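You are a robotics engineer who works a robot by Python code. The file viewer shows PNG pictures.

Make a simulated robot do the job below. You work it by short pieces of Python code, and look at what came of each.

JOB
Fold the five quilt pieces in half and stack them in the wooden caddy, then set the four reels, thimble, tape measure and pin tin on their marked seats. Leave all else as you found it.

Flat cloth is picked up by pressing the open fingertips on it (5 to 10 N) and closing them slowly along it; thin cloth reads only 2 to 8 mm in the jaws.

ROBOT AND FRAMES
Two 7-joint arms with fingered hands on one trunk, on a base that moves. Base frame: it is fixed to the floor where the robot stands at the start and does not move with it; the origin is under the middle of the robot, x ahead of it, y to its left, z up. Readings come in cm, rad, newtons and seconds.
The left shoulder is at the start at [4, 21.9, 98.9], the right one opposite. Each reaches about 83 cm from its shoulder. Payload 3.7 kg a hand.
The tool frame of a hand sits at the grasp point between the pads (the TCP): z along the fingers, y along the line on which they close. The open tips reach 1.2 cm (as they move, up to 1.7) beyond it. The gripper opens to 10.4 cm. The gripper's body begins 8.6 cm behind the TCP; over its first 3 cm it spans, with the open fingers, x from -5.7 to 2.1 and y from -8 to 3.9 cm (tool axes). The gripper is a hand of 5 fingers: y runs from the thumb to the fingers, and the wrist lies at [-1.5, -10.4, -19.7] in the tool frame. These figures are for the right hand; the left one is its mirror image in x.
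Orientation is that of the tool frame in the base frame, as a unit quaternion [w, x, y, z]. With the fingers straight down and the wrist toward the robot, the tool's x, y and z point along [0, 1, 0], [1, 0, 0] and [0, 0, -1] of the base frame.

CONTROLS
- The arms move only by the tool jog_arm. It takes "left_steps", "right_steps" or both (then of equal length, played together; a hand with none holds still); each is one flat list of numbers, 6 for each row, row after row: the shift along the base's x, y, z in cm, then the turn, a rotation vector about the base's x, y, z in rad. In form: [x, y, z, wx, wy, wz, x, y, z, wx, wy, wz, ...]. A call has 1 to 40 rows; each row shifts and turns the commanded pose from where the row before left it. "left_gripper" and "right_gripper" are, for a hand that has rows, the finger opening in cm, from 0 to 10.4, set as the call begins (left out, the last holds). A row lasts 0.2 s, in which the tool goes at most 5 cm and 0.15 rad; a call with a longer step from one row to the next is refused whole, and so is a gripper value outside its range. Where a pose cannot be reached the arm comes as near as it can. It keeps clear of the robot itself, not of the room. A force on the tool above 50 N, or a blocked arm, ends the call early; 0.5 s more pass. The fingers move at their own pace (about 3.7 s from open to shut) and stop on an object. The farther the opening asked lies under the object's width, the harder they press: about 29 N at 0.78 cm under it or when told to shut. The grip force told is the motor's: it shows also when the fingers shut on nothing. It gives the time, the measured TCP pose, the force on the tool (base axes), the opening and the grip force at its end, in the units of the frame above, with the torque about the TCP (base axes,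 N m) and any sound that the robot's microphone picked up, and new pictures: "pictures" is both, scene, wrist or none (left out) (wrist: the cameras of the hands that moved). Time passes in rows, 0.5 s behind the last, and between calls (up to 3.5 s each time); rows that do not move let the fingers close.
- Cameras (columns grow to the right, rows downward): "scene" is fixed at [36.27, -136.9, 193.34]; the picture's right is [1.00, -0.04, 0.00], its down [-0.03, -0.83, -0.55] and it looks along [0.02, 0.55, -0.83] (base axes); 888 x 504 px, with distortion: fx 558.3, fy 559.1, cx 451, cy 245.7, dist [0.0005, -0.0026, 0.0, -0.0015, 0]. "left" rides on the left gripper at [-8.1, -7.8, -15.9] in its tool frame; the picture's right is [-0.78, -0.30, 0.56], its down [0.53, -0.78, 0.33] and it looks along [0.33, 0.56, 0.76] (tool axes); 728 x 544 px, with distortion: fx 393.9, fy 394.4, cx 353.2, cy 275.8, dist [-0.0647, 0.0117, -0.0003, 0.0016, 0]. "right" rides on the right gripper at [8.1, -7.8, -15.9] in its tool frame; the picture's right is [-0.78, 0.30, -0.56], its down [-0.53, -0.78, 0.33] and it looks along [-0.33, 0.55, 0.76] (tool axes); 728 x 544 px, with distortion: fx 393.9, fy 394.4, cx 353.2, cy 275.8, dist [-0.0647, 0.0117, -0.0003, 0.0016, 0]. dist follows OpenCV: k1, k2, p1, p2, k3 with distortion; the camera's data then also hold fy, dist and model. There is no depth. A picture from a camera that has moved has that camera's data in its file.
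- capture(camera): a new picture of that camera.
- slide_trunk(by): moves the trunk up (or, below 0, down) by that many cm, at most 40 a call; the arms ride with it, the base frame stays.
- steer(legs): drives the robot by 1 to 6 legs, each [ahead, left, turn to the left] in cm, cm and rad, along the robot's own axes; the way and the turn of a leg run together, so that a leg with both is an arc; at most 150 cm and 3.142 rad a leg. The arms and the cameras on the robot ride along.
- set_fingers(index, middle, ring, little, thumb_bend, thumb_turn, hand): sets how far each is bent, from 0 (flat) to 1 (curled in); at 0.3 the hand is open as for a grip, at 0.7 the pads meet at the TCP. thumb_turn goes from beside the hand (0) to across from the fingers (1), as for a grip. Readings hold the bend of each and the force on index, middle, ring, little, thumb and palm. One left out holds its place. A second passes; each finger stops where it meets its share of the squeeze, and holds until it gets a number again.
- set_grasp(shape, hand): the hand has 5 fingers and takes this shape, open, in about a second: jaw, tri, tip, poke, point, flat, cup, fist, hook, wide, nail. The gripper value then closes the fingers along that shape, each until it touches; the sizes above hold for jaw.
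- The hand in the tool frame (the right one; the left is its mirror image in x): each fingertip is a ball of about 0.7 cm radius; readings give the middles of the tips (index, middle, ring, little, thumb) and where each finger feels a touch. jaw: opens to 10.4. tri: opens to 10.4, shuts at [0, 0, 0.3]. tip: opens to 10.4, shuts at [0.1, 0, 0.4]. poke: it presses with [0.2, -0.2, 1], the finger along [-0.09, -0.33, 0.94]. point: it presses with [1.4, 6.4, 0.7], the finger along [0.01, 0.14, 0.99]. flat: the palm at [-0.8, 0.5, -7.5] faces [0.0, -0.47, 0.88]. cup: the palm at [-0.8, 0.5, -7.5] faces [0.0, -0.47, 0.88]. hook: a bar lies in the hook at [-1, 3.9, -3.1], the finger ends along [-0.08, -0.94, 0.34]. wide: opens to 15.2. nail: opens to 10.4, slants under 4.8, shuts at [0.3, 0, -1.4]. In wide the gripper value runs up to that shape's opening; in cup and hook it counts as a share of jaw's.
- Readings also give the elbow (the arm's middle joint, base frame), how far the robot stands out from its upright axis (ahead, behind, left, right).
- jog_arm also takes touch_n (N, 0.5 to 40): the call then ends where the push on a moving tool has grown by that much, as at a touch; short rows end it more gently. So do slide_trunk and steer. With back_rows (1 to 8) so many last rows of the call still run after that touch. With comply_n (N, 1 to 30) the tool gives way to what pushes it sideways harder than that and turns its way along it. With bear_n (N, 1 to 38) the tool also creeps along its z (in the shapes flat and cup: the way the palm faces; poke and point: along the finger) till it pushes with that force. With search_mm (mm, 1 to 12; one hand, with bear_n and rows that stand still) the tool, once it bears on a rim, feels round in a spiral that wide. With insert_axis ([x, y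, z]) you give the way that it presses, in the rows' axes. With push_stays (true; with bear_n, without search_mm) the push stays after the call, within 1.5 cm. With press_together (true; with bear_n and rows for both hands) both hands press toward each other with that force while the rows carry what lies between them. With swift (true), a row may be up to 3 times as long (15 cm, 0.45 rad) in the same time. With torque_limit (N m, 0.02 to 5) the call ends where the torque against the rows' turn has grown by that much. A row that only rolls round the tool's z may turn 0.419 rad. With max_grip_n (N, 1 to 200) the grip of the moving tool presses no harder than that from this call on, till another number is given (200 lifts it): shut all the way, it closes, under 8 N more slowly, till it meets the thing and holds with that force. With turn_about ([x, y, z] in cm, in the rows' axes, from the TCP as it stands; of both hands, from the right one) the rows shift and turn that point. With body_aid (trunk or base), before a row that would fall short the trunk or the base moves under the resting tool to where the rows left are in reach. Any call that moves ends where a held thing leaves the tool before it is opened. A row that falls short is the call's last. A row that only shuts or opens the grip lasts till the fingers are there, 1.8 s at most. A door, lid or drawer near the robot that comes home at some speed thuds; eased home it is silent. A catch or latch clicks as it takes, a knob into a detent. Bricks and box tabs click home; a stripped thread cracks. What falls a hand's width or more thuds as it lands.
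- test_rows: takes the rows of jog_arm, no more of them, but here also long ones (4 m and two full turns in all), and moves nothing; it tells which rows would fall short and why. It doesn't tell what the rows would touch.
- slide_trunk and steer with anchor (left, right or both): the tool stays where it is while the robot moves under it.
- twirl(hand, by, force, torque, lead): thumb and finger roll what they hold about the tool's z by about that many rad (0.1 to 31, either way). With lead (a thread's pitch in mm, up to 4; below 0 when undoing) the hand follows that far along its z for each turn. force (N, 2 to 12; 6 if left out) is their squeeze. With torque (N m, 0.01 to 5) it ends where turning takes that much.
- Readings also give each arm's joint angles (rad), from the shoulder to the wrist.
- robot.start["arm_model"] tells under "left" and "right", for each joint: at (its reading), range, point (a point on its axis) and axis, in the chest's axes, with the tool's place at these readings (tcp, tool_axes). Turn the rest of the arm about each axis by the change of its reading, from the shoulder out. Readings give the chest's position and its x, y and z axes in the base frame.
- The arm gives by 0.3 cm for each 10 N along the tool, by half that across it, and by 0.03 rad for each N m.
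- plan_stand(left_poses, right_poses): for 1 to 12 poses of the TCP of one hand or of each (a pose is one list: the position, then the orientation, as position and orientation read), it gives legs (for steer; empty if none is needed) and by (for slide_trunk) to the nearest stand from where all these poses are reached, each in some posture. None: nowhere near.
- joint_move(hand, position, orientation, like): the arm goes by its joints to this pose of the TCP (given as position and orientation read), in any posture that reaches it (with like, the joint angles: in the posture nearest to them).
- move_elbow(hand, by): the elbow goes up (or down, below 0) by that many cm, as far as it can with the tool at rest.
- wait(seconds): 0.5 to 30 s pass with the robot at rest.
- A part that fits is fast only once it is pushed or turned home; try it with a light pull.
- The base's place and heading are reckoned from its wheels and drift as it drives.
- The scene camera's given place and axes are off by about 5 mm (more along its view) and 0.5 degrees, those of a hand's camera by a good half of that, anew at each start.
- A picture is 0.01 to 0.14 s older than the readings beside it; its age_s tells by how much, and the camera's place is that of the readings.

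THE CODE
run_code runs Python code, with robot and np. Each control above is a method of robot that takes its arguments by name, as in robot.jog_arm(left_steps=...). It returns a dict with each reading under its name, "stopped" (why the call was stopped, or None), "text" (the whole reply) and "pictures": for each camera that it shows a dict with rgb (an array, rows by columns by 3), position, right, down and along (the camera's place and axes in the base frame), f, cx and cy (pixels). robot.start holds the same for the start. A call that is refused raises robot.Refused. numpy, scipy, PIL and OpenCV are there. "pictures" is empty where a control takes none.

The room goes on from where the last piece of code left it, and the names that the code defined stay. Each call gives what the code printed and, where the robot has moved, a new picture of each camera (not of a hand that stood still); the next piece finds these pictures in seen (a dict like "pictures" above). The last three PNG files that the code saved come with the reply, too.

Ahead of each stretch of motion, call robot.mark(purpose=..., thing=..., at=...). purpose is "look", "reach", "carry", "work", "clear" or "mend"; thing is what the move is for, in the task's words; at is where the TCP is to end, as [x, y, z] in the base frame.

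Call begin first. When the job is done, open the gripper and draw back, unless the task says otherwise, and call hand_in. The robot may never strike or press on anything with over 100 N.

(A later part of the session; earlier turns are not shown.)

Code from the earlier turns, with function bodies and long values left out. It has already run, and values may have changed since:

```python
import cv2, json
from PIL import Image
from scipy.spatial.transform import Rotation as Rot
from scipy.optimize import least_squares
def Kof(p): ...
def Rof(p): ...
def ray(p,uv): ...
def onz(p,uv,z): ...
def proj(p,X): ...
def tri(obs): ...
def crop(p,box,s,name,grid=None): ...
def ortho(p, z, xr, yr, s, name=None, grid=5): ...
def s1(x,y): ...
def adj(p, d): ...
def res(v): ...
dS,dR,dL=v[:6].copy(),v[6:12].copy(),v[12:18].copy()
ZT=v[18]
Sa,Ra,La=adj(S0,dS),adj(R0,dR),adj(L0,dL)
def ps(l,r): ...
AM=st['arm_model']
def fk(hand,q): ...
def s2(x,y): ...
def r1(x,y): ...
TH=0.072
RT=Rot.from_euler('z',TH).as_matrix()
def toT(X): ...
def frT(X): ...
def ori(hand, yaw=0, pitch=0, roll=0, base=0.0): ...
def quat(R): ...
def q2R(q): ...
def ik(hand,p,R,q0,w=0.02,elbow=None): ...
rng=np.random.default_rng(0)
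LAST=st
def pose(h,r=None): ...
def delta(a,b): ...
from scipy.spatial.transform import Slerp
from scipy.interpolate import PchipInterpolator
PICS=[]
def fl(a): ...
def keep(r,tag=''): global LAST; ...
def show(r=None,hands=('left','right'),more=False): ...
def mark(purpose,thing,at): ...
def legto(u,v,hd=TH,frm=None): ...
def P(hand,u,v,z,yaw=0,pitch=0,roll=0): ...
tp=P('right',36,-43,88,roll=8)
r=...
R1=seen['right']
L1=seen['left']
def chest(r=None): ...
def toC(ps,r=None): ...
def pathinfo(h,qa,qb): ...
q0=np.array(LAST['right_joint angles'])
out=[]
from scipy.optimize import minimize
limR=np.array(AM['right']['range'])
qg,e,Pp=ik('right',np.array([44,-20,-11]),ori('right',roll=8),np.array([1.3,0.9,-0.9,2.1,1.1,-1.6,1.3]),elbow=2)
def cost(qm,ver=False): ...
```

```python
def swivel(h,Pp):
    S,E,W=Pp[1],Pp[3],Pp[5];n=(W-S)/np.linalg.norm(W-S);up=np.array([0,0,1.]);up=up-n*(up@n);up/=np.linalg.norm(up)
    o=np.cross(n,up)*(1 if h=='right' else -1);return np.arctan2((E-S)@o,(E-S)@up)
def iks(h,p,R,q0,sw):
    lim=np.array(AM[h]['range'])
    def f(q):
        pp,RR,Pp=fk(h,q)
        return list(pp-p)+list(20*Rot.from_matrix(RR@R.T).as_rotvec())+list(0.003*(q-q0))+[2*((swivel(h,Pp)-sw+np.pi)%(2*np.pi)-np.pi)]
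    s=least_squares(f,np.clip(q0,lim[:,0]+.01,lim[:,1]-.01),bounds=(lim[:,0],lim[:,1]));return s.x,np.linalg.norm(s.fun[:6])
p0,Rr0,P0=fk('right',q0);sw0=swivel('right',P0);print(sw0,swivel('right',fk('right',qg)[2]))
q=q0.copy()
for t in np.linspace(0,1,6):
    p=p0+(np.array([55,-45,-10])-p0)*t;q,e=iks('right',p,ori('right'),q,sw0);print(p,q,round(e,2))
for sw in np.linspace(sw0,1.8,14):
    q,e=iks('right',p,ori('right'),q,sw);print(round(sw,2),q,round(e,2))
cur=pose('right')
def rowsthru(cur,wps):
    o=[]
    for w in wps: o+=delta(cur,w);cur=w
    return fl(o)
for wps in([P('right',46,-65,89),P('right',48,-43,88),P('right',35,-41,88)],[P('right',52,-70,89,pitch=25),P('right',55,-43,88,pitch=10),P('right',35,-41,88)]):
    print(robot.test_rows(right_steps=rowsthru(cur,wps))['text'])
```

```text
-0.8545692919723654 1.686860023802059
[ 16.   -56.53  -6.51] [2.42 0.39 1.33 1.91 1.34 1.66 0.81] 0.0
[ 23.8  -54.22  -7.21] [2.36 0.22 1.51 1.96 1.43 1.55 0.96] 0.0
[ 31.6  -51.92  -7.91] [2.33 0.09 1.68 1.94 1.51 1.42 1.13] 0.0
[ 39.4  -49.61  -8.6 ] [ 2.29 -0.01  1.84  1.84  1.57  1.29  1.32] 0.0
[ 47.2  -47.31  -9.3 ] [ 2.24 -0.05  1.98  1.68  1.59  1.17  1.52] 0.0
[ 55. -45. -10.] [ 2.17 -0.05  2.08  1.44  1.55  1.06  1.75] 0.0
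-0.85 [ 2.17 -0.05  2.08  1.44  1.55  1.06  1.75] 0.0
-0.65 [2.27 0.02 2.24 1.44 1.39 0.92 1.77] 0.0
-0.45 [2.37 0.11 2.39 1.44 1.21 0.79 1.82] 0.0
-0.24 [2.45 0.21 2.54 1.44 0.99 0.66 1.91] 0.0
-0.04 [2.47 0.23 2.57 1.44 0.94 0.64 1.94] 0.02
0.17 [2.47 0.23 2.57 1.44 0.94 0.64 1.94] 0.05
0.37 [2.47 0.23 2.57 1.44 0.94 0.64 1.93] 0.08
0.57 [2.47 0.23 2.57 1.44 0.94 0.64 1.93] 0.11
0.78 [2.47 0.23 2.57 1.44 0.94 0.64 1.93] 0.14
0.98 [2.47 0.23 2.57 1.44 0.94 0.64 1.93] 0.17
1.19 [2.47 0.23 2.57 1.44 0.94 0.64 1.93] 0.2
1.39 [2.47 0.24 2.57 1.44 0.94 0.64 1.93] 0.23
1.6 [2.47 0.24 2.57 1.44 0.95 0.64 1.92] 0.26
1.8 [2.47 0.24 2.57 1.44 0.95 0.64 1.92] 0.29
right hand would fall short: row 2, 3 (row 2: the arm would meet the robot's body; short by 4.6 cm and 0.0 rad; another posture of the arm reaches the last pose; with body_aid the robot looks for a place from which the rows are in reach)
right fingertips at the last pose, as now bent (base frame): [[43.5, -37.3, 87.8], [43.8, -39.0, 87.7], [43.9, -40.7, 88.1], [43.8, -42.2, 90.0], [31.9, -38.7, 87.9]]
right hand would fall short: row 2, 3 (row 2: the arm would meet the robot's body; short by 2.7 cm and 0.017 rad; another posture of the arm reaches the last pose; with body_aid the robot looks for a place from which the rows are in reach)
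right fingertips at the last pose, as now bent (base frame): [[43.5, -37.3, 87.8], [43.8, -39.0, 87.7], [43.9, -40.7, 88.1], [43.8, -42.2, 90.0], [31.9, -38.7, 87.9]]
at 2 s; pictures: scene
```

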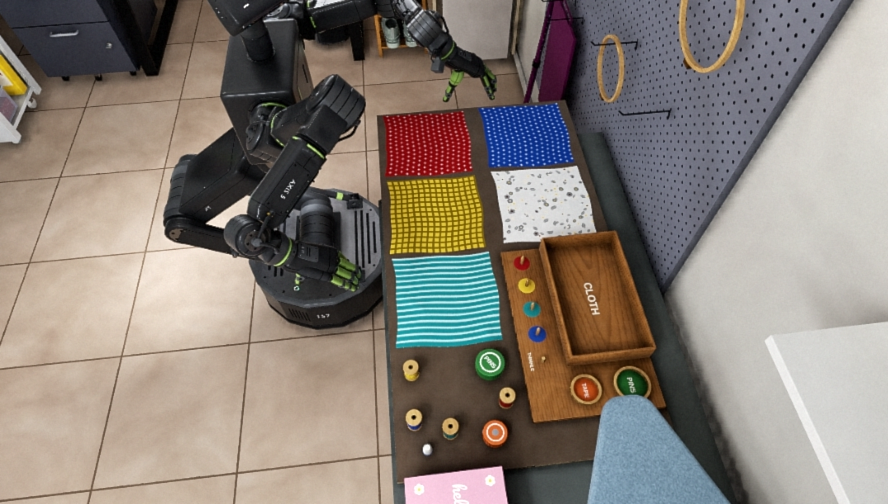

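```python
def fkv(h,Q):
    m=AM[h];N=len(Q);R=np.tile(np.eye(3),(N,1,1));t=np.zeros((N,3));Ps=[]
    for i in range(7):
        a=np.array(m['axis'][i]);a=a/np.linalg.norm(a);p=np.array(m['point'][i]);Ps.append(R@p+t)
        K=np.array([[0,-a[2],a[1]],[a[2],0,-a[0]],[-a[1],a[0],0]]);d=(Q[:,i]-m['at'][i])[:,None,None]
        Ri=np.eye(3)+np.sin(d)*K+(1-np.cos(d))*(K@K)
        t=np.einsum('nij,nj->ni',R,p-Ri@p)+t;R=R@Ri
    return R@np.array(m['tcp'])+t,R@np.array(m['tool_axes']).T,np.stack(Ps,1)
ts=np.linspace(0,1,15)[:,None]
def seg(qa,qb):
    p,R,Ps=fkv('right',qa+(qb-qa)*ts);pa,pb=p[0],p[-1];s=np.clip((p-pa)@(pb-pa)/((pb-pa)@(pb-pa)+1e-9),0,1)
    dev=np.linalg.norm(p-pa-s[:,None]*(pb-pa),axis=1).max()
    low=p[:,2].min()-min(pa[2],pb[2]);L=np.linalg.norm(np.diff(p,axis=0),axis=1).sum()
    clr=np.maximum(0,-15-p[:,2]).max()+np.maximum(0,p[:,0]-78).max()+np.maximum(0,-18-Ps[:,3,2]).max()+np.maximum(0,Ps[:,3,1]+17).max()+np.maximum(0,p[:,1]+19).max()
    return dev,low,L,clr,np.abs(qb-qa).max()
def cost2(v,ver=False):
    Q=[q0]+list(v.reshape(-1,7))+[qg];c=0
    for a,b in zip(Q[:-1],Q[1:]):
        d,l,L,cl,m=seg(a,b);c+=0.1*L+max(0,d-16)**2+max(0,-l-3)**2+cl**2+0.3*np.sum((a-b)**2)
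        if ver:
            p,R,_=fk('right',b);print('   seg',np.array([d,l,L,cl,m]),'to',b,p,R[:,2])
    return c
for n in(1,2):
    best=[]
    for i in range(14):
        g=np.concatenate([q0+(qg-q0)*(k+1)/(n+1)+rng.normal(0,0.9,7) for k in range(n)]);B=np.tile(limR+[0.15,-0.15],(n,1))
        s=minimize(cost2,np.clip(g,B[:,0],B[:,1]),method='L-BFGS-B',bounds=B,options=dict(maxiter=60));best.append((s.fun,s.x))
    best.sort(key=lambda b:b[0])
    for b in best[:3]: print(n,b[0]);cost2(b[1],True)
    if n==1: B1=best
    else: B2=best
```

```text
1 25.016541066850564
   seg [16.27 -1.94 84.6   0.    2.31] to [ 0.69  2.34 -0.98  2.36 -0.3   1.86  2.31] [  1.52 -31.09  -3.36] [-0.91  0.15 -0.39]
   seg [11.11  0.   62.51  0.    3.24] to [ 1.65  1.11 -1.35  2.22  1.25 -1.38  1.17] [ 44. -20. -11.] [-0.    0.14 -0.99]
1 25.01654106709034
   seg [16.27 -1.94 84.6   0.    2.31] to [ 0.69  2.34 -0.98  2.36 -0.3   1.86  2.31] [  1.52 -31.09  -3.36] [-0.91  0.15 -0.39]
   seg [11.11  0.   62.51  0.    3.24] to [ 1.65  1.11 -1.35  2.22  1.25 -1.38  1.17] [ 44. -20. -11.] [-0.    0.14 -0.99]
1 25.0165410675743
   seg [16.27 -1.94 84.6   0.    2.31] to [ 0.69  2.34 -0.98  2.36 -0.3   1.86  2.31] [  1.52 -31.09  -3.36] [-0.91  0.15 -0.39]
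   seg [11.11  0.   62.51  0.    3.24] to [ 1.65  1.11 -1.35  2.22  1.25 -1.38  1.17] [ 44. -20. -11.] [-0.    0.14 -0.99]
2 15.622852051272556
   seg [13.63  0.   42.25  0.    1.54] to [0.88 0.25 0.03 1.92 0.84 1.86 1.11] [ 20.17 -37.52  10.48] [-0.93 -0.02  0.37]
   seg [15.96  0.   48.97  0.    1.54] to [ 0.45  1.8  -0.72  2.18  0.95  0.62  1.21] [ 40.44 -23.19  -1.38] [ 0.33  0.88 -0.35]
   seg [ 4.68 -0.29 17.93  0.13  2.01] to [ 1.65  1.11 -1.35  2.22  1.25 -1.38  1.17] [ 44. -20. -11.] [-0.    0.14 -0.99]
2 15.624086515059988
   seg [13.09  0.   40.85  0.    1.54] to [0.88 0.24 0.08 1.91 0.81 1.86 1.14] [ 19.66 -37.68   9.97] [-0.94  0.02  0.35]
   seg [15.97  0.   48.72  0.01  1.56] to [ 0.45  1.8  -0.72  2.16  0.92  0.67  1.26] [ 40.16 -23.5   -0.83] [ 0.31  0.9  -0.32]
   seg [ 5.23 -0.23 19.17  0.12  2.05] to [ 1.65  1.11 -1.35  2.22  1.25 -1.38  1.17] [ 44. -20. -11.] [-0.    0.14 -0.99]
2 15.631172504013673
   seg [13.65  0.   42.23  0.    1.54] to [0.88 0.24 0.02 1.92 0.87 1.85 1.16] [ 20.82 -37.84  10.44] [-0.93 -0.05  0.36]
   seg [15.82  0.   48.31  0.    1.56] to [ 0.46  1.8  -0.75  2.17  0.94  0.65  1.3 ] [ 40.13 -23.53  -1.42] [ 0.29  0.9  -0.31]
   seg [ 4.82 -0.3  18.4   0.13  2.03] to [ 1.65  1.11 -1.35  2.22  1.25 -1.38  1.17] [ 44. -20. -11.] [-0.    0.14 -0.99]
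at 2 s; pictures: none, as the robot has not moved
```

```python
def seg(qa,qb):
    Q=qa+(qb-qa)*ts
    p,R,Ps=fkv('right',Q);pa,pb=p[0],p[-1];s=np.clip((p-pa)@(pb-pa)/((pb-pa)@(pb-pa)+1e-9),0,1)
    dev=np.linalg.norm(p-pa-s[:,None]*(pb-pa),axis=1).max()
    low=p[:,2].min()-min(pa[2],pb[2]);L=np.linalg.norm(np.diff(p,axis=0),axis=1).sum()
    clr=np.maximum(0,-15-p[:,2]).max()+np.maximum(0,p[:,0]-76).max()+np.maximum(0,-18-Ps[:,3,2]+np.minimum(0,Ps[:,3,0]-18)).max()+np.maximum(0,Ps[:,3,1]+20).max()+np.maximum(0,p[:,1]+19).max()
    clr+=np.maximum(0,34-np.linalg.norm(p-Ps[:,1],axis=1)).max()+np.maximum(0,p[:,0]-55).max()*0.02+np.maximum(0,-75-p[:,1]).max()
    return dev,low,L,clr,np.abs(qb-qa).max()
for n in(1,2):
    best=[]
    for i in range(24 if n==1 else 12):
        g=np.concatenate([q0+(qg-q0)*(k+1)/(n+1)+rng.normal(0,1.1,7) for k in range(n)]);B=np.tile(limR+[0.15,-0.15],(n,1))
        s=minimize(cost2,np.clip(g,B[:,0],B[:,1]),method='L-BFGS-B',bounds=B,options=dict(maxiter=70));best.append((s.fun,s.x))
    best.sort(key=lambda b:b[0]);last=-1;c=0
    for b in best:
        if b[0]-last>0.5 and c<3: print(n,b[0]);cost2(b[1],True);last=b[0];c+=1
    if n==1: B1=best
    else: B2=best
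```

```text
1 42.798399671598716
   seg [16.84 -5.28 89.12  0.59  3.53] to [-0.58  0.78  1.63  2.36  0.12 -1.86 -1.86] [  2.01 -68.63   3.14] [-0.47 -0.86  0.21]
   seg [17.68  0.   82.1   0.    3.03] to [ 1.65  1.11 -1.35  2.22  1.25 -1.38  1.17] [ 44. -20. -11.] [-0.    0.14 -0.99]
1 48.32698631191801
   seg [18.4   0.   64.98  0.    3.3 ] to [-0.88  1.08  0.24  1.21  0.59  1.86  2.85] [ 20.35 -51.9  -14.46] [-0.01  0.7   0.71]
   seg [16.95 -0.54 73.28  3.92  3.24] to [ 1.65  1.11 -1.35  2.22  1.25 -1.38  1.17] [ 44. -20. -11.] [-0.    0.14 -0.99]
1 49.69259504625336
   seg [18.5   0.   64.68  0.    3.35] to [-0.93  1.08  0.28  1.2   0.72  1.86  2.42] [ 19.99 -53.27 -13.89] [0.14 0.81 0.57]
   seg [17.55 -1.11 74.67  3.92  3.24] to [ 1.65  1.11 -1.35  2.22  1.25 -1.38  1.17] [ 44. -20. -11.] [-0.    0.14 -0.99]
2 15.759482099564536
   seg [14.37  0.   45.23  0.    1.49] to [0.93 0.14 0.12 1.71 0.93 1.69 1.05] [ 27.75 -41.97  13.42] [-0.76 -0.22  0.61]
   seg [15.28  0.   49.05  0.02  1.52] to [ 0.36  1.66 -0.51  2.07  0.97  0.45  1.16] [ 46.36 -25.74  -0.56] [ 0.46  0.81 -0.35]
   seg [ 5.15 -0.1  18.53  0.15  1.83] to [ 1.65  1.11 -1.35  2.22  1.25 -1.38  1.17] [ 44. -20. -11.] [-0.    0.14 -0.99]
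2 16.28048376405204
   seg [13.97  0.   45.86  0.    1.37] to [ 1.05 -0.07  0.4   1.87  1.11  1.05  1.07] [ 29.17 -49.53  19.22] [-0.59 -0.46  0.66]
   seg [15.87  0.   50.58  0.07  1.71] to [ 0.37  1.38  0.16  2.01  1.52 -0.66  1.09] [ 49.27 -31.01   8.14] [ 0.5   0.76 -0.42]
   seg [ 3.31  0.   24.58  0.09  1.51] to [ 1.65  1.11 -1.35  2.22  1.25 -1.38  1.17] [ 44. -20. -11.] [-0.    0.14 -0.99]
2 16.865869944816783
   seg [10.34 -0.46 30.63  0.    1.34] to [ 1.08 -0.11  1.07  2.01  1.53  0.33  1.35] [ 22.79 -64.84   7.36] [-0.67 -0.56  0.49]
   seg [12.14  0.   38.45  0.    1.67] to [ 0.59  0.96  0.82  1.58  1.7  -1.33  1.35] [ 39.95 -51.34  18.8 ] [0.46 0.82 0.33]
   seg [13.21  0.   53.5   0.17  2.18] to [ 1.65  1.11 -1.35  2.22  1.25 -1.38  1.17] [ 44. -20. -11.] [-0.    0.14 -0.99]
at 2 s; pictures: none, as the robot has not moved
```

```python
def cost3(v,ver=False):
    Q=[q0]+list(v.reshape(-1,7))+[qg];c=0
    for a,b in zip(Q[:-1],Q[1:]):
        d,l,L,cl,m=seg(a,b);p,R,Ps=fkv('right',a+(b-a)*ts)
        z=R[:,:,2];ang=np.linalg.norm(Rot.from_matrix(R[1:]@R[:-1].transpose(0,2,1)).as_rotvec(),axis=1).sum()
        c+=0.1*L+max(0,d-16)**2+max(0,-l-3)**2+cl**2+0.15*np.sum((a-b)**2)+2.5*ang
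        if ver: print('   seg',np.array([d,l,L,cl,m,ang]),'to',b,p[-1],z[-1],'elb',Ps[-1,3])
    return c
best=[]
for i in range(14):
    g=np.r_[np.array([1.9,0.2,1.3,0.6,1.3,0.3,1.0])+rng.normal(0,0.4,7),np.array([1.2,0.6,-0.6,0.7,1.0,-0.4,1.0])+rng.normal(0,0.4,7)];B=np.tile(limR+[0.15,-0.15],(2,1))
    s=minimize(cost3,np.clip(g,B[:,0],B[:,1]),method='L-BFGS-B',bounds=B,options=dict(maxiter=70));best.append((s.fun,s.x))
best.sort(key=lambda b:b[0]);last=-1;c=0
for b in best:
    if b[0]-last>0.3 and c<4: print(b[0]);cost3(b[1],True);last=b[0];c+=1
B3=best
```

```text
29.447519796895833
   seg [15.94  0.   52.25  0.    1.43  2.31] to [ 0.99  0.06 -0.09  1.71  0.97  1.71  1.17] [ 30.65 -35.97  15.5 ] [-0.78 -0.31  0.55] elb [ 31.46 -23.41 -15.63]
   seg [ 9.34  0.   38.1   0.01  1.76  2.78] to [ 0.23  1.81 -0.58  2.13  1.15  0.66  1.09] [ 43.09 -25.44  -2.24] [ 0.4   0.86 -0.31] elb [  4.03 -52.72   7.  ]
   seg [ 4.09 -0.86 17.34  0.22  2.05  1.34] to [ 1.65  1.11 -1.35  2.22  1.25 -1.38  1.17] [ 44. -20. -11.] [-0.    0.14 -0.99] elb [ 19.62 -49.26   1.92]
30.036913581597876
   seg [11.02  0.   34.87  0.    1.31  2.25] to [ 1.11 -0.1   0.74  2.06  1.42  0.75  0.92] [ 22.61 -58.44  14.45] [-0.61 -0.56  0.56] elb [ 32.95 -20.   -12.68]
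   seg [14.79  0.   43.24  0.04  1.95  2.87] to [ 0.43  1.15  0.72  1.78  1.87 -1.2   0.68] [ 39.19 -40.87  17.4 ] [ 0.46  0.84 -0.28] elb [ 10.13 -51.21  -9.87]
   seg [ 7.28  0.   39.81  0.    2.07  1.22] to [ 1.65  1.11 -1.35  2.22  1.25 -1.38  1.17] [ 44. -20. -11.] [-0.    0.14 -0.99] elb [ 19.62 -49.26   1.92]
at 2 s; pictures: none, as the robot has not moved
```

```python
for pos,pit in(([55,-45,-10],0),([45,-58,-12],0),([70,-45,-5],45)):
    q=q0.copy()
    for t in np.linspace(0,1,6):
        p=p0+(np.array(pos)-p0)*t;q,e=iks('right',p,ori('right',pitch=pit*t),q,sw0)
    print(pos,pit)
    for sw in np.linspace(sw0,1.7-2*np.pi,13):
        q,e=iks('right',p,ori('right',pitch=pit),q,sw);print('  ',round(sw,2),q,round(e,2),fk('right',q)[2][3])
```

```text
[55, -45, -10] 0
   -0.85 [ 2.17 -0.05  2.08  1.44  1.55  1.06  1.75] 0.0 [ 30.74 -21.69  17.15]
   -1.17 [ 1.98 -0.13  1.82  1.44  1.77  1.27  1.77] 0.0 [ 33.15 -19.59  12.39]
   -1.48 [ 1.79 -0.15  1.55  1.44  1.99  1.47  1.84] 0.0 [ 34.83 -18.95   6.94]
   -1.79 [ 1.59 -0.12  1.28  1.44  2.21  1.66  1.95] 0.0 [ 35.61 -19.83   1.33]
   -2.1 [ 1.41 -0.04  1.03  1.44  2.47  1.81  2.09] 0.0 [ 35.43 -22.16  -3.91]
   -2.41 [1.26 0.08 0.79 1.44 2.75 1.92 2.28] 0.0 [ 34.3  -25.71  -8.27]
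   -2.72 [1.2  0.14 0.7  1.44 2.86 1.94 2.37] 0.05 [ 33.64 -27.29  -9.61]
   -3.03 [1.2  0.14 0.7  1.44 2.86 1.94 2.37] 0.13 [ 33.63 -27.32  -9.64]
   -3.34 [1.2  0.14 0.69 1.44 2.86 1.94 2.37] 0.22 [ 33.61 -27.34  -9.67]
   -3.65 [1.2  0.14 0.69 1.44 2.86 1.94 2.38] 0.3 [ 33.6  -27.37  -9.7 ]
   -3.96 [1.2  0.14 0.68 1.44 2.86 1.94 2.38] 0.38 [ 33.58 -27.39  -9.74]
   -4.27 [1.2  0.14 0.68 1.43 2.86 1.95 2.39] 0.46 [ 33.56 -27.42  -9.77]
   -4.58 [1.2  0.14 0.67 1.43 2.86 1.95 2.39] 0.55 [ 33.55 -27.44  -9.8 ]
[45, -58, -12] 0
   -0.85 [2.14 0.26 1.91 1.4  1.59 1.24 1.46] 0.0 [ 29.61 -31.74  15.88]
   -1.17 [1.95 0.22 1.71 1.4  1.81 1.45 1.49] 0.0 [ 32.38 -30.43  11.2 ]
   -1.48 [1.75 0.21 1.51 1.4  2.04 1.64 1.56] 0.0 [ 33.98 -30.21   5.84]
   -1.79 [1.56 0.24 1.31 1.4  2.29 1.81 1.68] 0.0 [ 34.26 -31.1    0.33]
   -2.1 [1.37 0.31 1.12 1.4  2.58 1.95 1.85] 0.0 [ 33.19 -33.    -4.82]
   -2.41 [1.25 0.37 0.99 1.4  2.79 2.01 1.99] 0.07 [ 31.75 -34.77  -7.87]
   -2.72 [1.23 0.38 0.96 1.4  2.83 2.01 2.02] 0.31 [ 31.39 -35.13  -8.49]
   -3.03 [1.21 0.39 0.94 1.4  2.86 2.01 2.04] 0.45 [ 31.13 -35.39  -8.89]
   -3.34 [1.21 0.39 0.94 1.4  2.86 2.01 2.05] 0.49 [ 31.12 -35.39  -8.92]
   -3.65 [1.21 0.39 0.94 1.4  2.86 2.01 2.05] 0.53 [ 31.11 -35.4   -8.95]
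   -3.96 [1.2  0.4  0.93 1.4  2.86 2.01 2.05] 0.57 [ 31.09 -35.41  -8.98]
   -4.27 [1.2  0.4  0.93 1.39 2.86 2.01 2.05] 0.63 [ 31.08 -35.42  -9.02]
   -4.58 [1.2  0.4  0.92 1.39 2.86 2.01 2.06] 0.68 [ 31.06 -35.43  -9.05]
[70, -45, -5] 45
   -0.85 [1.98 0.01 2.17 1.29 2.6  1.03 1.19] 0.0 [ 33.39 -23.64  11.83]
   -1.17 [ 1.82 -0.07  1.91  1.29  2.75  1.12  1.39] 0.0 [ 34.83 -21.3    7.46]
   -1.48 [ 1.7  -0.1   1.72  1.29  2.86  1.16  1.53] 0.05 [ 35.43 -20.42   3.97]
   -1.79 [ 1.69 -0.1   1.7   1.28  2.86  1.16  1.56] 0.22 [ 35.46 -20.4    3.67]
   -2.1 [ 1.68 -0.1   1.67  1.28  2.86  1.16  1.58] 0.39 [ 35.49 -20.38   3.37]
   -2.41 [ 1.67 -0.1   1.65  1.28  2.86  1.17  1.6 ] 0.55 [ 35.52 -20.37   3.08]
   -2.72 [ 1.66 -0.1   1.63  1.27  2.86  1.17  1.63] 0.72 [ 35.55 -20.35   2.79]
   -3.03 [ 1.65 -0.11  1.61  1.27  2.86  1.17  1.65] 0.88 [ 35.57 -20.34   2.51]
   -3.34 [ 1.64 -0.11  1.58  1.27  2.86  1.17  1.67] 1.04 [ 35.59 -20.33   2.24]
   -3.65 [ 1.63 -0.11  1.56  1.26  2.86  1.17  1.69] 1.2 [ 35.61 -20.32   1.96]
   -3.96 [ 1.62 -0.11  1.54  1.26  2.86  1.17  1.71] 1.36 [ 35.62 -20.32   1.69]
   -4.27 [ 1.61 -0.11  1.52  1.26  2.86  1.17  1.74] 1.52 [ 35.63 -20.31   1.43]
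   -4.58 [ 1.6  -0.11  1.5   1.26  2.86  1.17  1.76] 1.68 [ 35.64 -20.3    1.16]
at 2 s; pictures: none, as the robot has not moved
```

```python
def camT(p):
    q=dict(p)
    for k in('position','right','down','along'): q[k]=toT(p[k])
    return q
def orthoT(p,z,ur,vr,s,name=None,grid=5): return ortho(camT(p),z,ur,vr,s,name,grid)
def cmask(a,col):
    h=cv2.cvtColor(cv2.GaussianBlur(a,(0,0),1),cv2.COLOR_RGB2HSV).astype(int);H,Sx,V=h[...,0],h[...,1],h[...,2]
    if col=='red': m=((H<5)|(H>170))&(Sx>150)&(V>60)
    if col=='blue': m=(H>100)&(H<125)&(Sx>150)&(V>70)
    if col=='yellow': m=(H>19)&(H<32)&(Sx>150)&(V>80)
    if col=='teal': m=(H>80)&(H<100)&(V>110)
    if col=='white': m=(Sx<45)&(V>140)
    return m.astype('u1')
def outline(p,col,cen,s=20,z=None,pad=16):
    ur=(cen[0]-pad,cen[0]+pad);vr=(cen[1]-pad,cen[1]+pad)
    a=orthoT(p,ZT if z is None else z,ur,vr,s,None,0);m=cmask(a,col)
    m=cv2.morphologyEx(m,cv2.MORPH_CLOSE,np.ones((15,15),'u1'));m=cv2.morphologyEx(m,cv2.MORPH_OPEN,np.ones((5,5),'u1'))
    c=max(cv2.findContours(m,cv2.RETR_EXTERNAL,cv2.CHAIN_APPROX_NONE)[0],key=cv2.contourArea);m=np.zeros_like(m);cv2.drawContours(m,[c],-1,1,-1)
    rr,cc=np.nonzero(m);U=ur[1]-rr/s;V=vr[1]-cc/s;c0=np.array([U.mean(),V.mean()]);o={'c':c0,'area':len(U)/s/s}
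    for dv in(11,9,0,-9,-11):
        k=np.abs(V-c0[1]-dv)<0.3;o[dv]=np.array([U[k].min(),U[k].max(),(U[k].min()+U[k].max())/2])
    k=np.abs(U-c0[0])<0.5;o['v']=np.array([V[k].max(),V[k].min(),(V[k].max()+V[k].min())/2]);return o
CL={}
for col,cen in(('red',(33,-19.7)),('blue',(63,-19.6)),('yellow',(33,-46.5)),('white',(63,-46.5)),('teal',(33,-73))):
    CL[col]=outline(Sa,col,cen);print(col,CL[col])
orthoT(adj(L1,dL),ZT,(15,80),(-65,0),15,'o1.png');orthoT(adj(R1,dR),ZT,(15,85),(-115,-35),15,'o2.png');orthoT(Sa,ZT,(15,85),(-115,0),12,'o3.png');
```

```text
red {'c': array([ 32.68, -20.01]), 'area': 625.9649999999999, 11: array([20.15, 45.15, 32.65]), 9: array([20.45, 44.85, 32.65]), 0: array([20.3 , 45.8 , 33.05]), -9: array([19.9 , 44.6 , 32.25]), -11: array([19.55, 44.35, 31.95]), 'v': array([ -7.1, -33.1, -20.1])}
blue {'c': array([ 62.79, -19.68]), 'area': 609.1625, 11: array([50.35, 75.15, 62.75]), 9: array([50.6 , 74.85, 62.72]), 0: array([50.5 , 75.85, 63.17]), -9: array([50.05, 74.75, 62.4 ]), -11: array([49.85, 74.4 , 62.12]), 'v': array([ -7.2, -32.6, -19.9])}
yellow {'c': array([ 32.83, -46.49]), 'area': 648.145, 11: array([20.05, 45.45, 32.75]), 9: array([20.35, 45.5 , 32.92]), 0: array([20.2, 46. , 33.1]), -9: array([19.8, 45. , 32.4]), -11: array([19.4 , 45.05, 32.22]), 'v': array([-33.7, -59.7, -46.7])}
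white {'c': array([ 62.79, -45.74]), 'area': 609.1125, 11: array([50.2 , 75.5 , 62.85]), 9: array([50.6 , 75.45, 63.03]), 0: array([50.45, 76.05, 63.25]), -9: array([50.1, 75.1, 62.6]), -11: array([49.95, 75.  , 62.48]), 'v': array([-33.5, -57.5, -45.5])}
teal {'c': array([ 32.94, -72.9 ]), 'area': 630.6274999999999, 11: array([20.25, 45.5 , 32.88]), 9: array([20.55, 45.5 , 33.02]), 0: array([20.45, 45.95, 33.2 ]), -9: array([20.  , 45.05, 32.52]), -11: array([19.75, 45.05, 32.4 ]), 'v': array([-60.3 , -85.85, -73.07])}
at 2 s; pictures: o1.png, o2.png, o3.png
```

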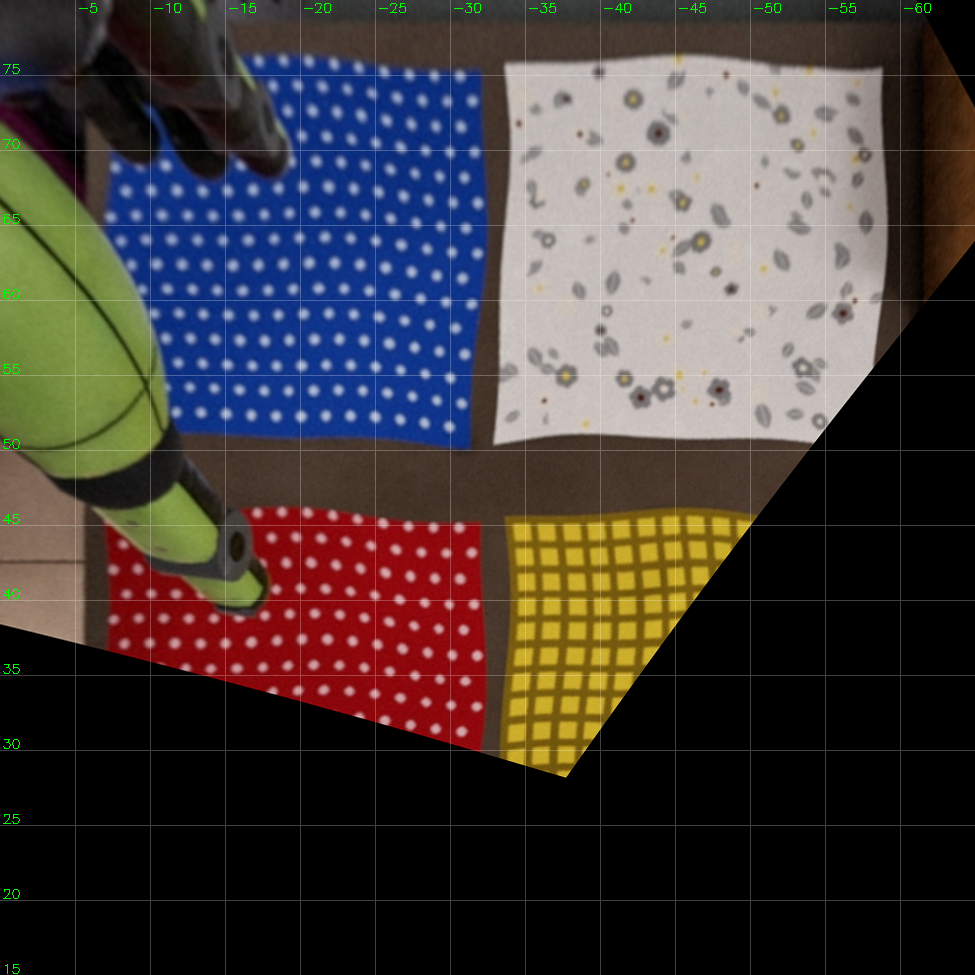

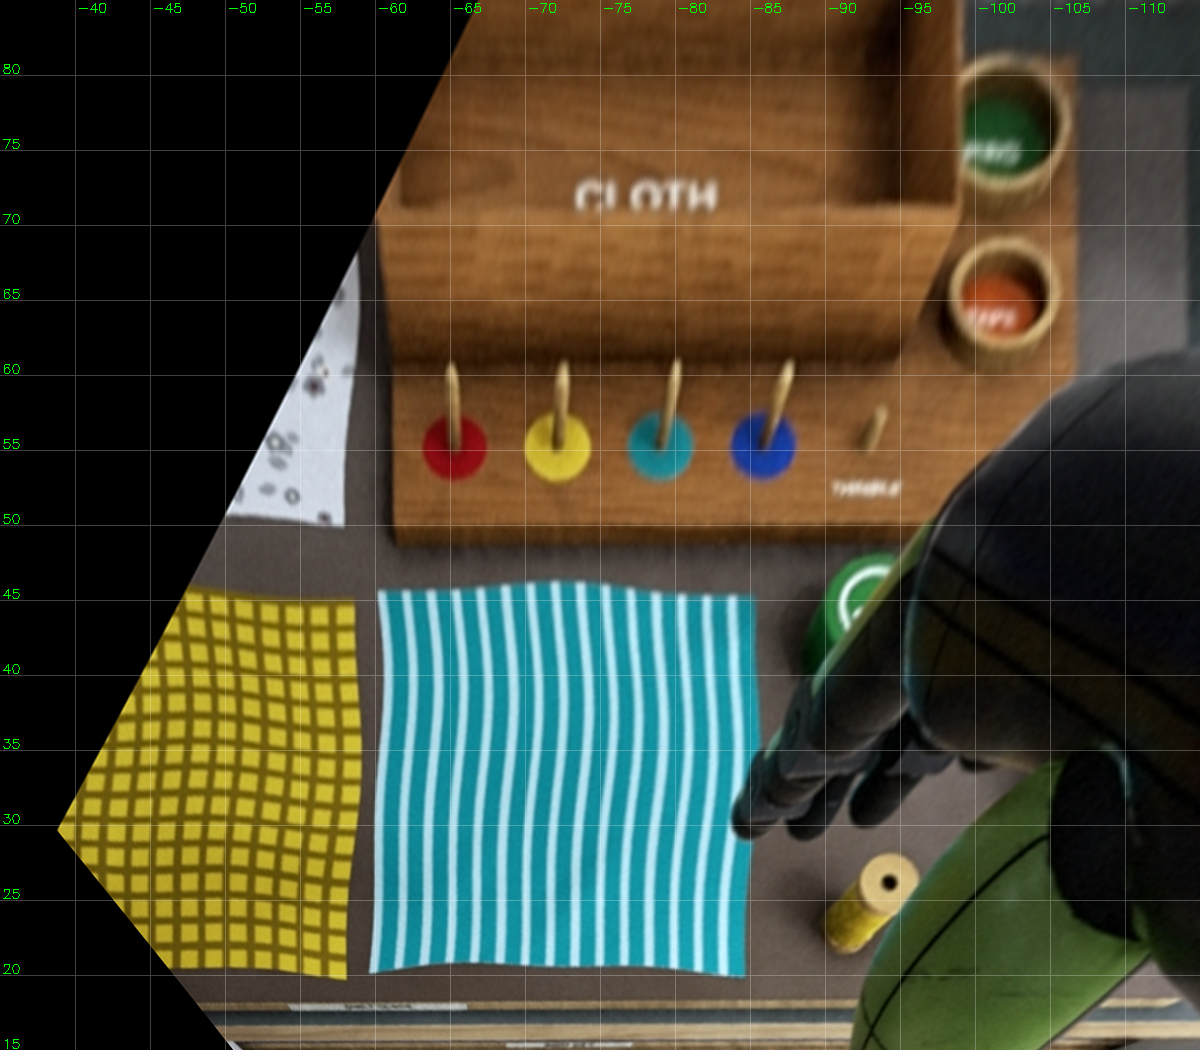

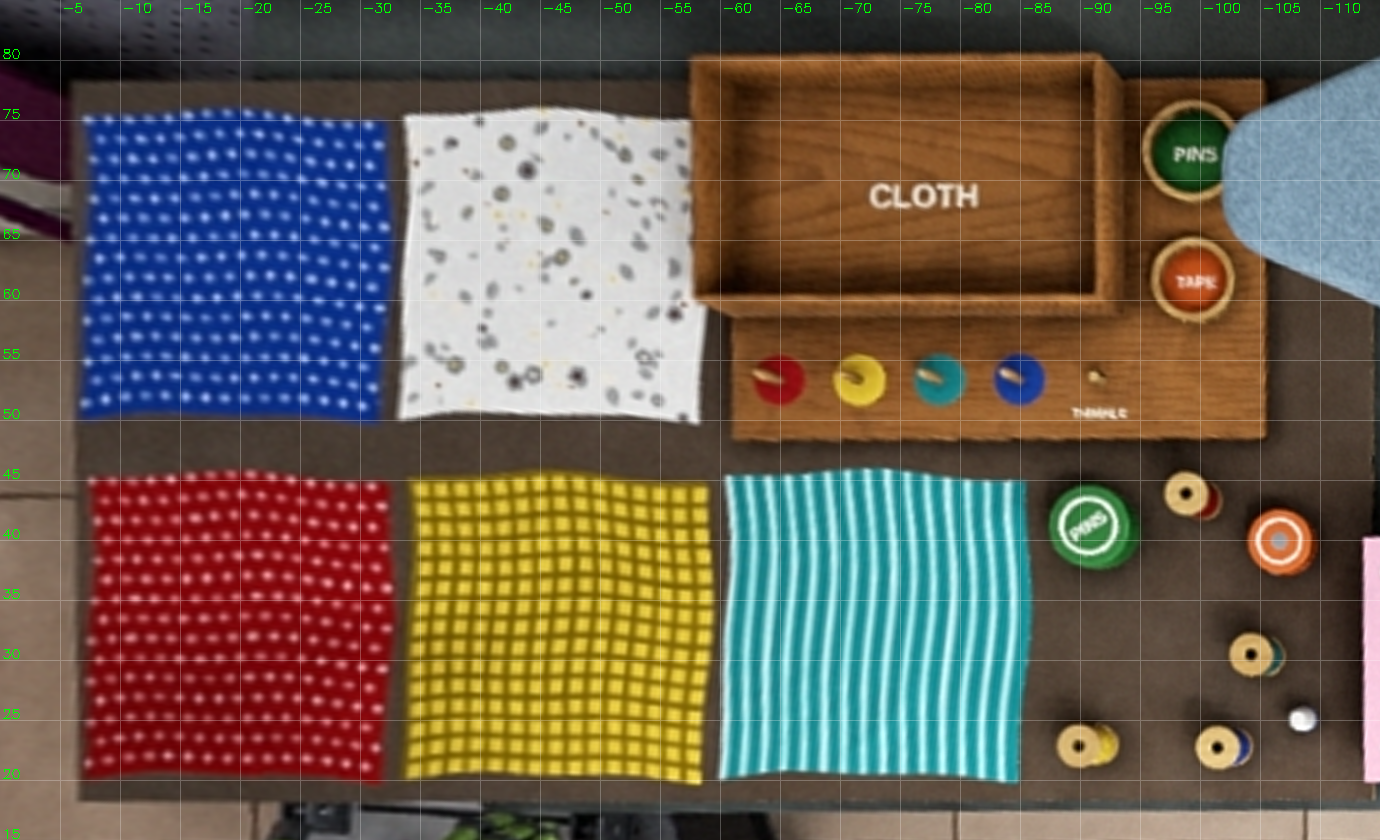

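```python
def mkpath(cur,wps,n=240):
    pts=[cur]+list(wps);X=np.array([p[0] for p in pts]);Rs=Rot.from_matrix(np.array([p[1] for p in pts]))
    return X,Rs
def plan(paths,vmax=4.0,wmax=0.13,acc=1.3,linear=False):
    # paths: {hand:[pose,...]} equal counts, first pose is the start; smooth curve, eased speed
    hs=list(paths);n=len(paths[hs[0]]);seglen=np.zeros(n-1)
    for h in hs:
        for i in range(n-1):
            d=np.array(delta(paths[h][i],paths[h][i+1]));seglen[i]=max(seglen[i],np.linalg.norm(d[:3]),np.linalg.norm(d[3:])*vmax/wmax,1e-3)
    s=np.r_[0,np.cumsum(seglen)];sf=np.linspace(0,s[-1],600);C={};ds=np.zeros(599)
    for h in hs:
        X=np.array([p[0] for p in paths[h]]);R0=paths[h][0][1]
        Rs=Rot.from_matrix(np.array([p[1] for p in paths[h]]))
        fx=(lambda t,X=X:np.array([np.interp(t,s,X[:,k]) for k in range(3)]).T) if(linear or n==2) else PchipInterpolator(s,X)
        C[h]=(fx,Slerp(s,Rs));xf=fx(sf);rf=C[h][1](sf)
        ds=np.maximum(ds,np.maximum(np.linalg.norm(np.diff(xf,axis=0),axis=1),(rf[1:]*rf[:-1].inv()).magnitude()*vmax/wmax))
    L=np.r_[0,np.cumsum(ds+1e-9)];N=1
    while True:
        k=np.arange(N);v=np.minimum(vmax,acc*np.minimum(k+1,N-k))
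        if v.sum()>=L[-1]: break
        N+=1
    sk=np.clip(np.interp(np.r_[0,np.cumsum(v)]/v.sum()*L[-1],L,sf),0,s[-1]);out={}
    for h in hs:
        x=C[h][0](sk);r=C[h][1](sk);out[h]=np.c_[np.diff(x,axis=0),(r[1:]*r[:-1].inv()).as_rotvec()]
    return out
def move(left=None,right=None,lg=None,rg=None,vmax=4.0,wmax=0.13,acc=1.3,hold=0,pre=0,test=False,linear=False,tag='',check=True,**kw):
    paths={}
    if left is not None: paths['left']=[pose('left')]+list(left)
    if right is not None: paths['right']=[pose('right')]+list(right)
    rows=plan(paths,vmax,wmax,acc,linear);a={h+'_steps':fl(np.vstack([np.zeros((pre,6)),r,np.zeros((hold,6))])) for h,r in rows.items()}
    if test or check:
        t=robot.test_rows(**a)['text']
        if test: print(len(list(a.values())[0])//6,'rows:',t);return t
        if 'short' in t: print('NOT RUN:',t);raise RuntimeError('short')
    if lg is not None:a['left_gripper']=float(lg)
    if rg is not None:a['right_gripper']=float(rg)
    r=keep(robot.jog_arm(**a,**kw),tag)
    if r['stopped']: print('STOPPED',r['stopped'])
    return r
def fromC(p,R):
    c,A=chest(); return c+A@p,A@R
tl=P('left',33,-11,85,roll=8)
mark('reach','red quilt piece',tl[0])
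r=move(left=[tl],lg=5);show(r,('left',),True)
cands=[b for b in B3 if abs(b[0]-30.037)<0.05];via=cands[0][1].reshape(2,7);print(via)
tp=P('right',35,-35,87,roll=8)
qf,e,_=ik('right',*toC(tp),qg,elbow=-3);print(qf,e,seg(via[1],qf))
mark('reach','red quilt piece',tp[0])
def jm(h,q=None,ps=None,like=None):
    if ps is None: ps=fromC(*fk(h,q)[:2]);like=q
    try:
        r=keep(robot.joint_move(hand=h,position=fl(ps[0]),orientation=quat(ps[1]),like=fl(like)));show(r,(h,),True);return True
    except robot.Refused as e: print('refused',e);return False
ok=jm('right',via[0])
```

```text
t 5.0 stopped None base [-6.74, -20.14, 0.076] chest [-6.96, -19.8, 98.83]
  left T [ 32.95 -10.87  85.11] z [-0.   -0.14 -0.99] F [-0.4, 0.1, -0.4] gap 4.95 grip 0.1 ff [0.1, 0.1, 0.0, 0.1, 0.0, 0.0]
     q [1.566, 0.719, -1.34, 2.286, 1.072, -1.606, 1.559] elbow [19.1, 23.6, 99.19] tips [[-0.65, 3.26, 0.42], [1.07, 3.24, 0.42], [2.66, 3.37, 0.02], [4.33, 3.53, -1.34], [-0.03, -3.25, 0.29]]
[[ 1.11 -0.1   0.74  2.06  1.42  0.75  0.92]
 [ 0.43  1.15  0.72  1.78  1.87 -1.2   0.68]]
[ 1.37  0.92 -1.04  2.25  1.12 -1.61  1.25] 1.3157002830579547e-05 (np.float64(4.996005864522038), np.float64(0.0), np.float64(40.71813881328157), np.float64(3.2412292761587906), np.float64(1.7637026916398484))
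t 14.3 stopped None base [-6.74, -20.14, 0.076] chest [-6.96, -19.77, 98.87]
  right T [ 14.26 -77.69 113.19] z [-0.61 -0.56  0.56] F [-0.3, 1.5, -0.3] gap 10.37 grip 0.0 ff [0.0, 0.0, 0.1, 0.1, 0.1, 0.0]
     q [-0.093, 2.55, -0.264, 2.065, 1.009, -1.99, -0.211] elbow [4.19, -59.11, 124.69] tips [[0.65, 5.73, 0.31], [-1.11, 5.88, 0.45], [-2.82, 5.98, 0.05], [-4.31, 5.72, -1.87], [-0.04, -5.94, 0.23]]
at 14 s; pictures: scene, right, left
```

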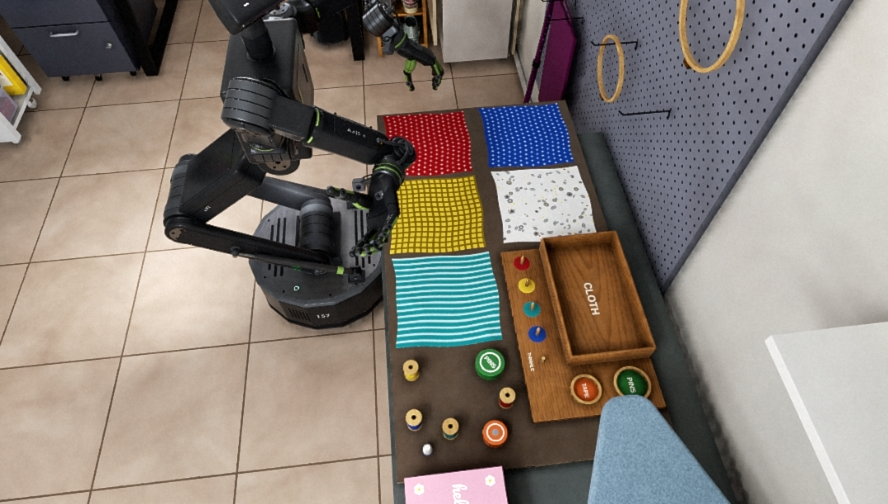

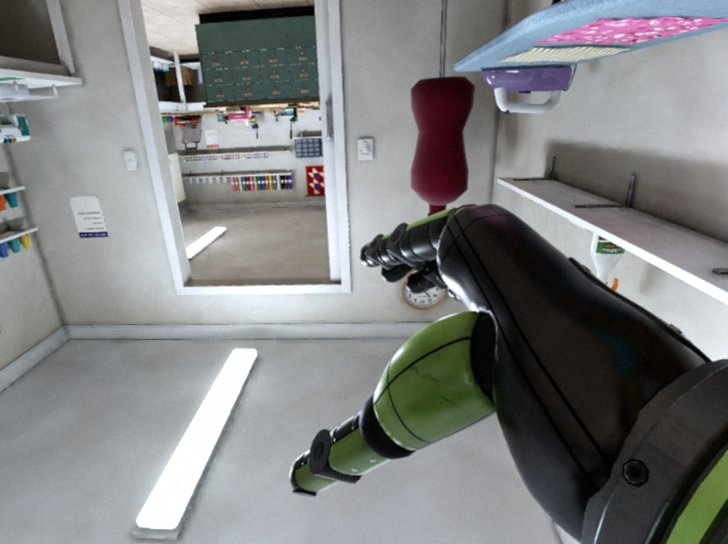

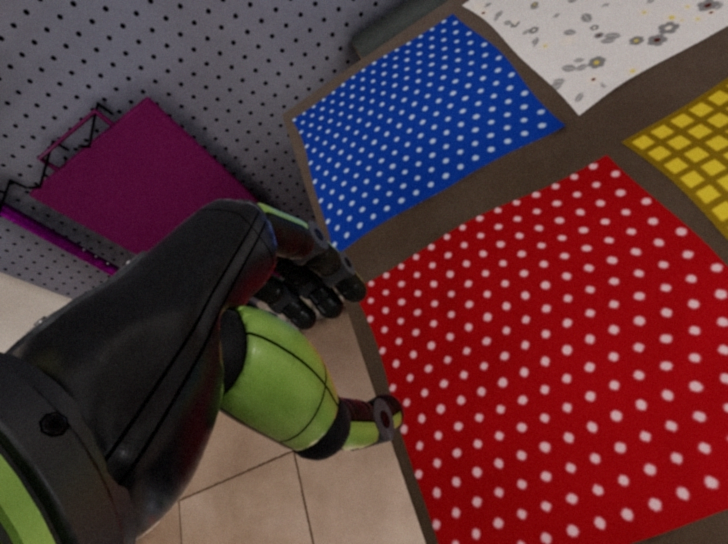

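```python
qn=np.array(LAST['right_joint angles']);print(seg(qn,qf))
for t in np.linspace(0,1,7):
    p,R,Pp=fk('right',qn+(qf-qn)*t);print(toT(fromC(p,R)[0]),R[:,2])
ok=jm('right',ps=tp,like=qf)
```

```text
(np.float64(24.122230986295612), np.float64(-7.393929474496906), np.float64(81.41689984322267), np.float64(7.430381373463746), np.float64(1.6267839780173063))
[ 14.17 -77.39 113.39] [-0.61 -0.56  0.57]
[  9.86 -81.33 102.85] [-0.76 -0.63  0.15]
[ 11.43 -79.83  91.37] [-0.75 -0.59 -0.28]
[ 17.87 -73.15  82.79] [-0.6  -0.47 -0.65]
[ 26.21 -62.31  79.52] [-0.37 -0.27 -0.89]
[ 32.83 -48.93  81.64] [-0.15 -0.06 -0.99]
[ 35.   -34.97  87.04] [ 0.    0.14 -0.99]
t 18.7 stopped None base [-6.74, -20.14, 0.076] chest [-6.88, -19.73, 98.9]
  right T [ 34.97 -35.04  86.98] z [ 0.    0.14 -0.99] F [0.0, 0.2, 0.1] gap 10.37 grip 0.0 ff [0.0, 0.0, 0.0, 0.0, 0.0, 0.1]
     q [1.342, 0.911, -1.011, 2.257, 1.11, -1.628, 1.246] elbow [20.71, -63.8, 95.3] tips [[0.65, 5.73, 0.31], [-1.11, 5.88, 0.45], [-2.82, 5.98, 0.05], [-4.31, 5.72, -1.87], [-0.04, -5.94, 0.23]]
at 19 s; pictures: scene, right
```

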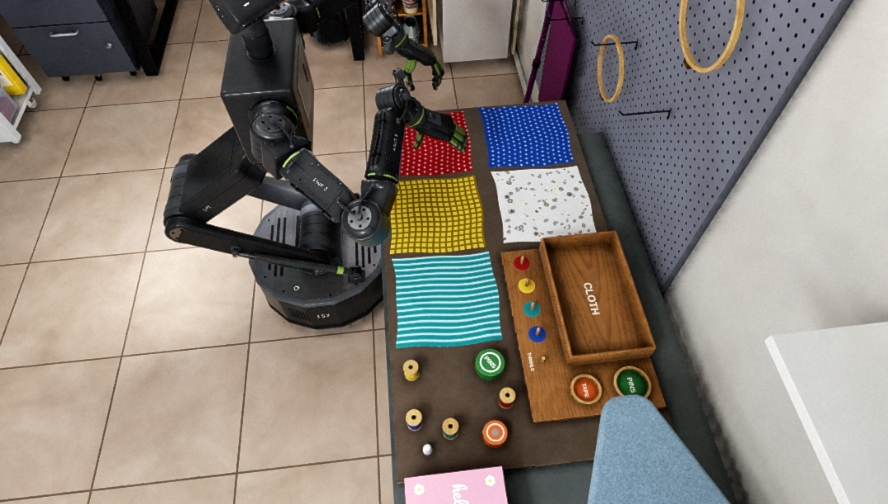

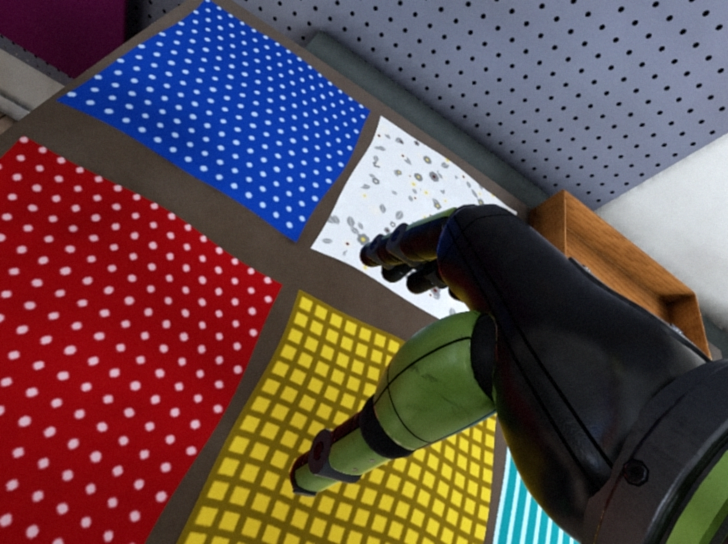

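```python
R2=seen['right'];L2=robot.capture(camera='left')['pictures']['left']
def tipsW(h,r=None):
    r=r or LAST;p,R=pose(h,r);return p+np.array(r[h+'_fingertips'])@R.T
def over(p,X,rad,box,s,name,cols=None):
    a=crop(p,box,s,name,20)
    for i,x in enumerate(np.reshape(X,(-1,3))):
        uv=proj(p,x);d=(x-p['position'])@p['along'];c=((uv-box[:2]+0.5)*s).astype(int)
        cv2.circle(a,(int(c[0]),int(c[1])),int(np.broadcast_to(rad,(len(np.reshape(X,(-1,3))),))[i]/d*p['f']*s),(0,255,255),1,cv2.LINE_AA);cv2.circle(a,(int(c[0]),int(c[1])),2,(255,0,255),-1)
    Image.fromarray(a).save(name);return a
a=over(adj(R2,dR),tipsW('right'),0.7,(270,200,490,510),3,'t.png');b=over(adj(L2,dL),tipsW('left'),0.7,(230,200,450,510),3,'t.png')
Image.fromarray(np.hstack([b,a])).save('t.png')
a=orthoT(adj(L2,dL),ZT,(15,80),(-45,0),15);b=orthoT(adj(R2,dR),ZT,(15,80),(-45,0),15);Image.fromarray(np.hstack([a,b])).save('o1.png')
for half,roll,yaw in((9,8,0),(9,4,0),(9,0,0),(8.5,8,0),(8,8,0),(7,8,0)):
    print(half,roll,yaw,end=' ');t=robot.test_rows(left_steps=fl(delta(pose('left'),P('left',33,-20+half,72,roll=roll,yaw=yaw))),right_steps=fl(delta(pose('right'),P('right',33,-20-half,72,roll=roll,yaw=yaw))))['text'];print(t.split('left fingertips')[0])
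```

```text
9 8 0 every row is in reach

9 4 0 every row is in reach

9 0 0 every row is in reach

8.5 8 0 every row is in reach

8 8 0 every row is in reach

7 8 0 every row is in reach
at 19 s; pictures: scene, t.png, o1.png
```

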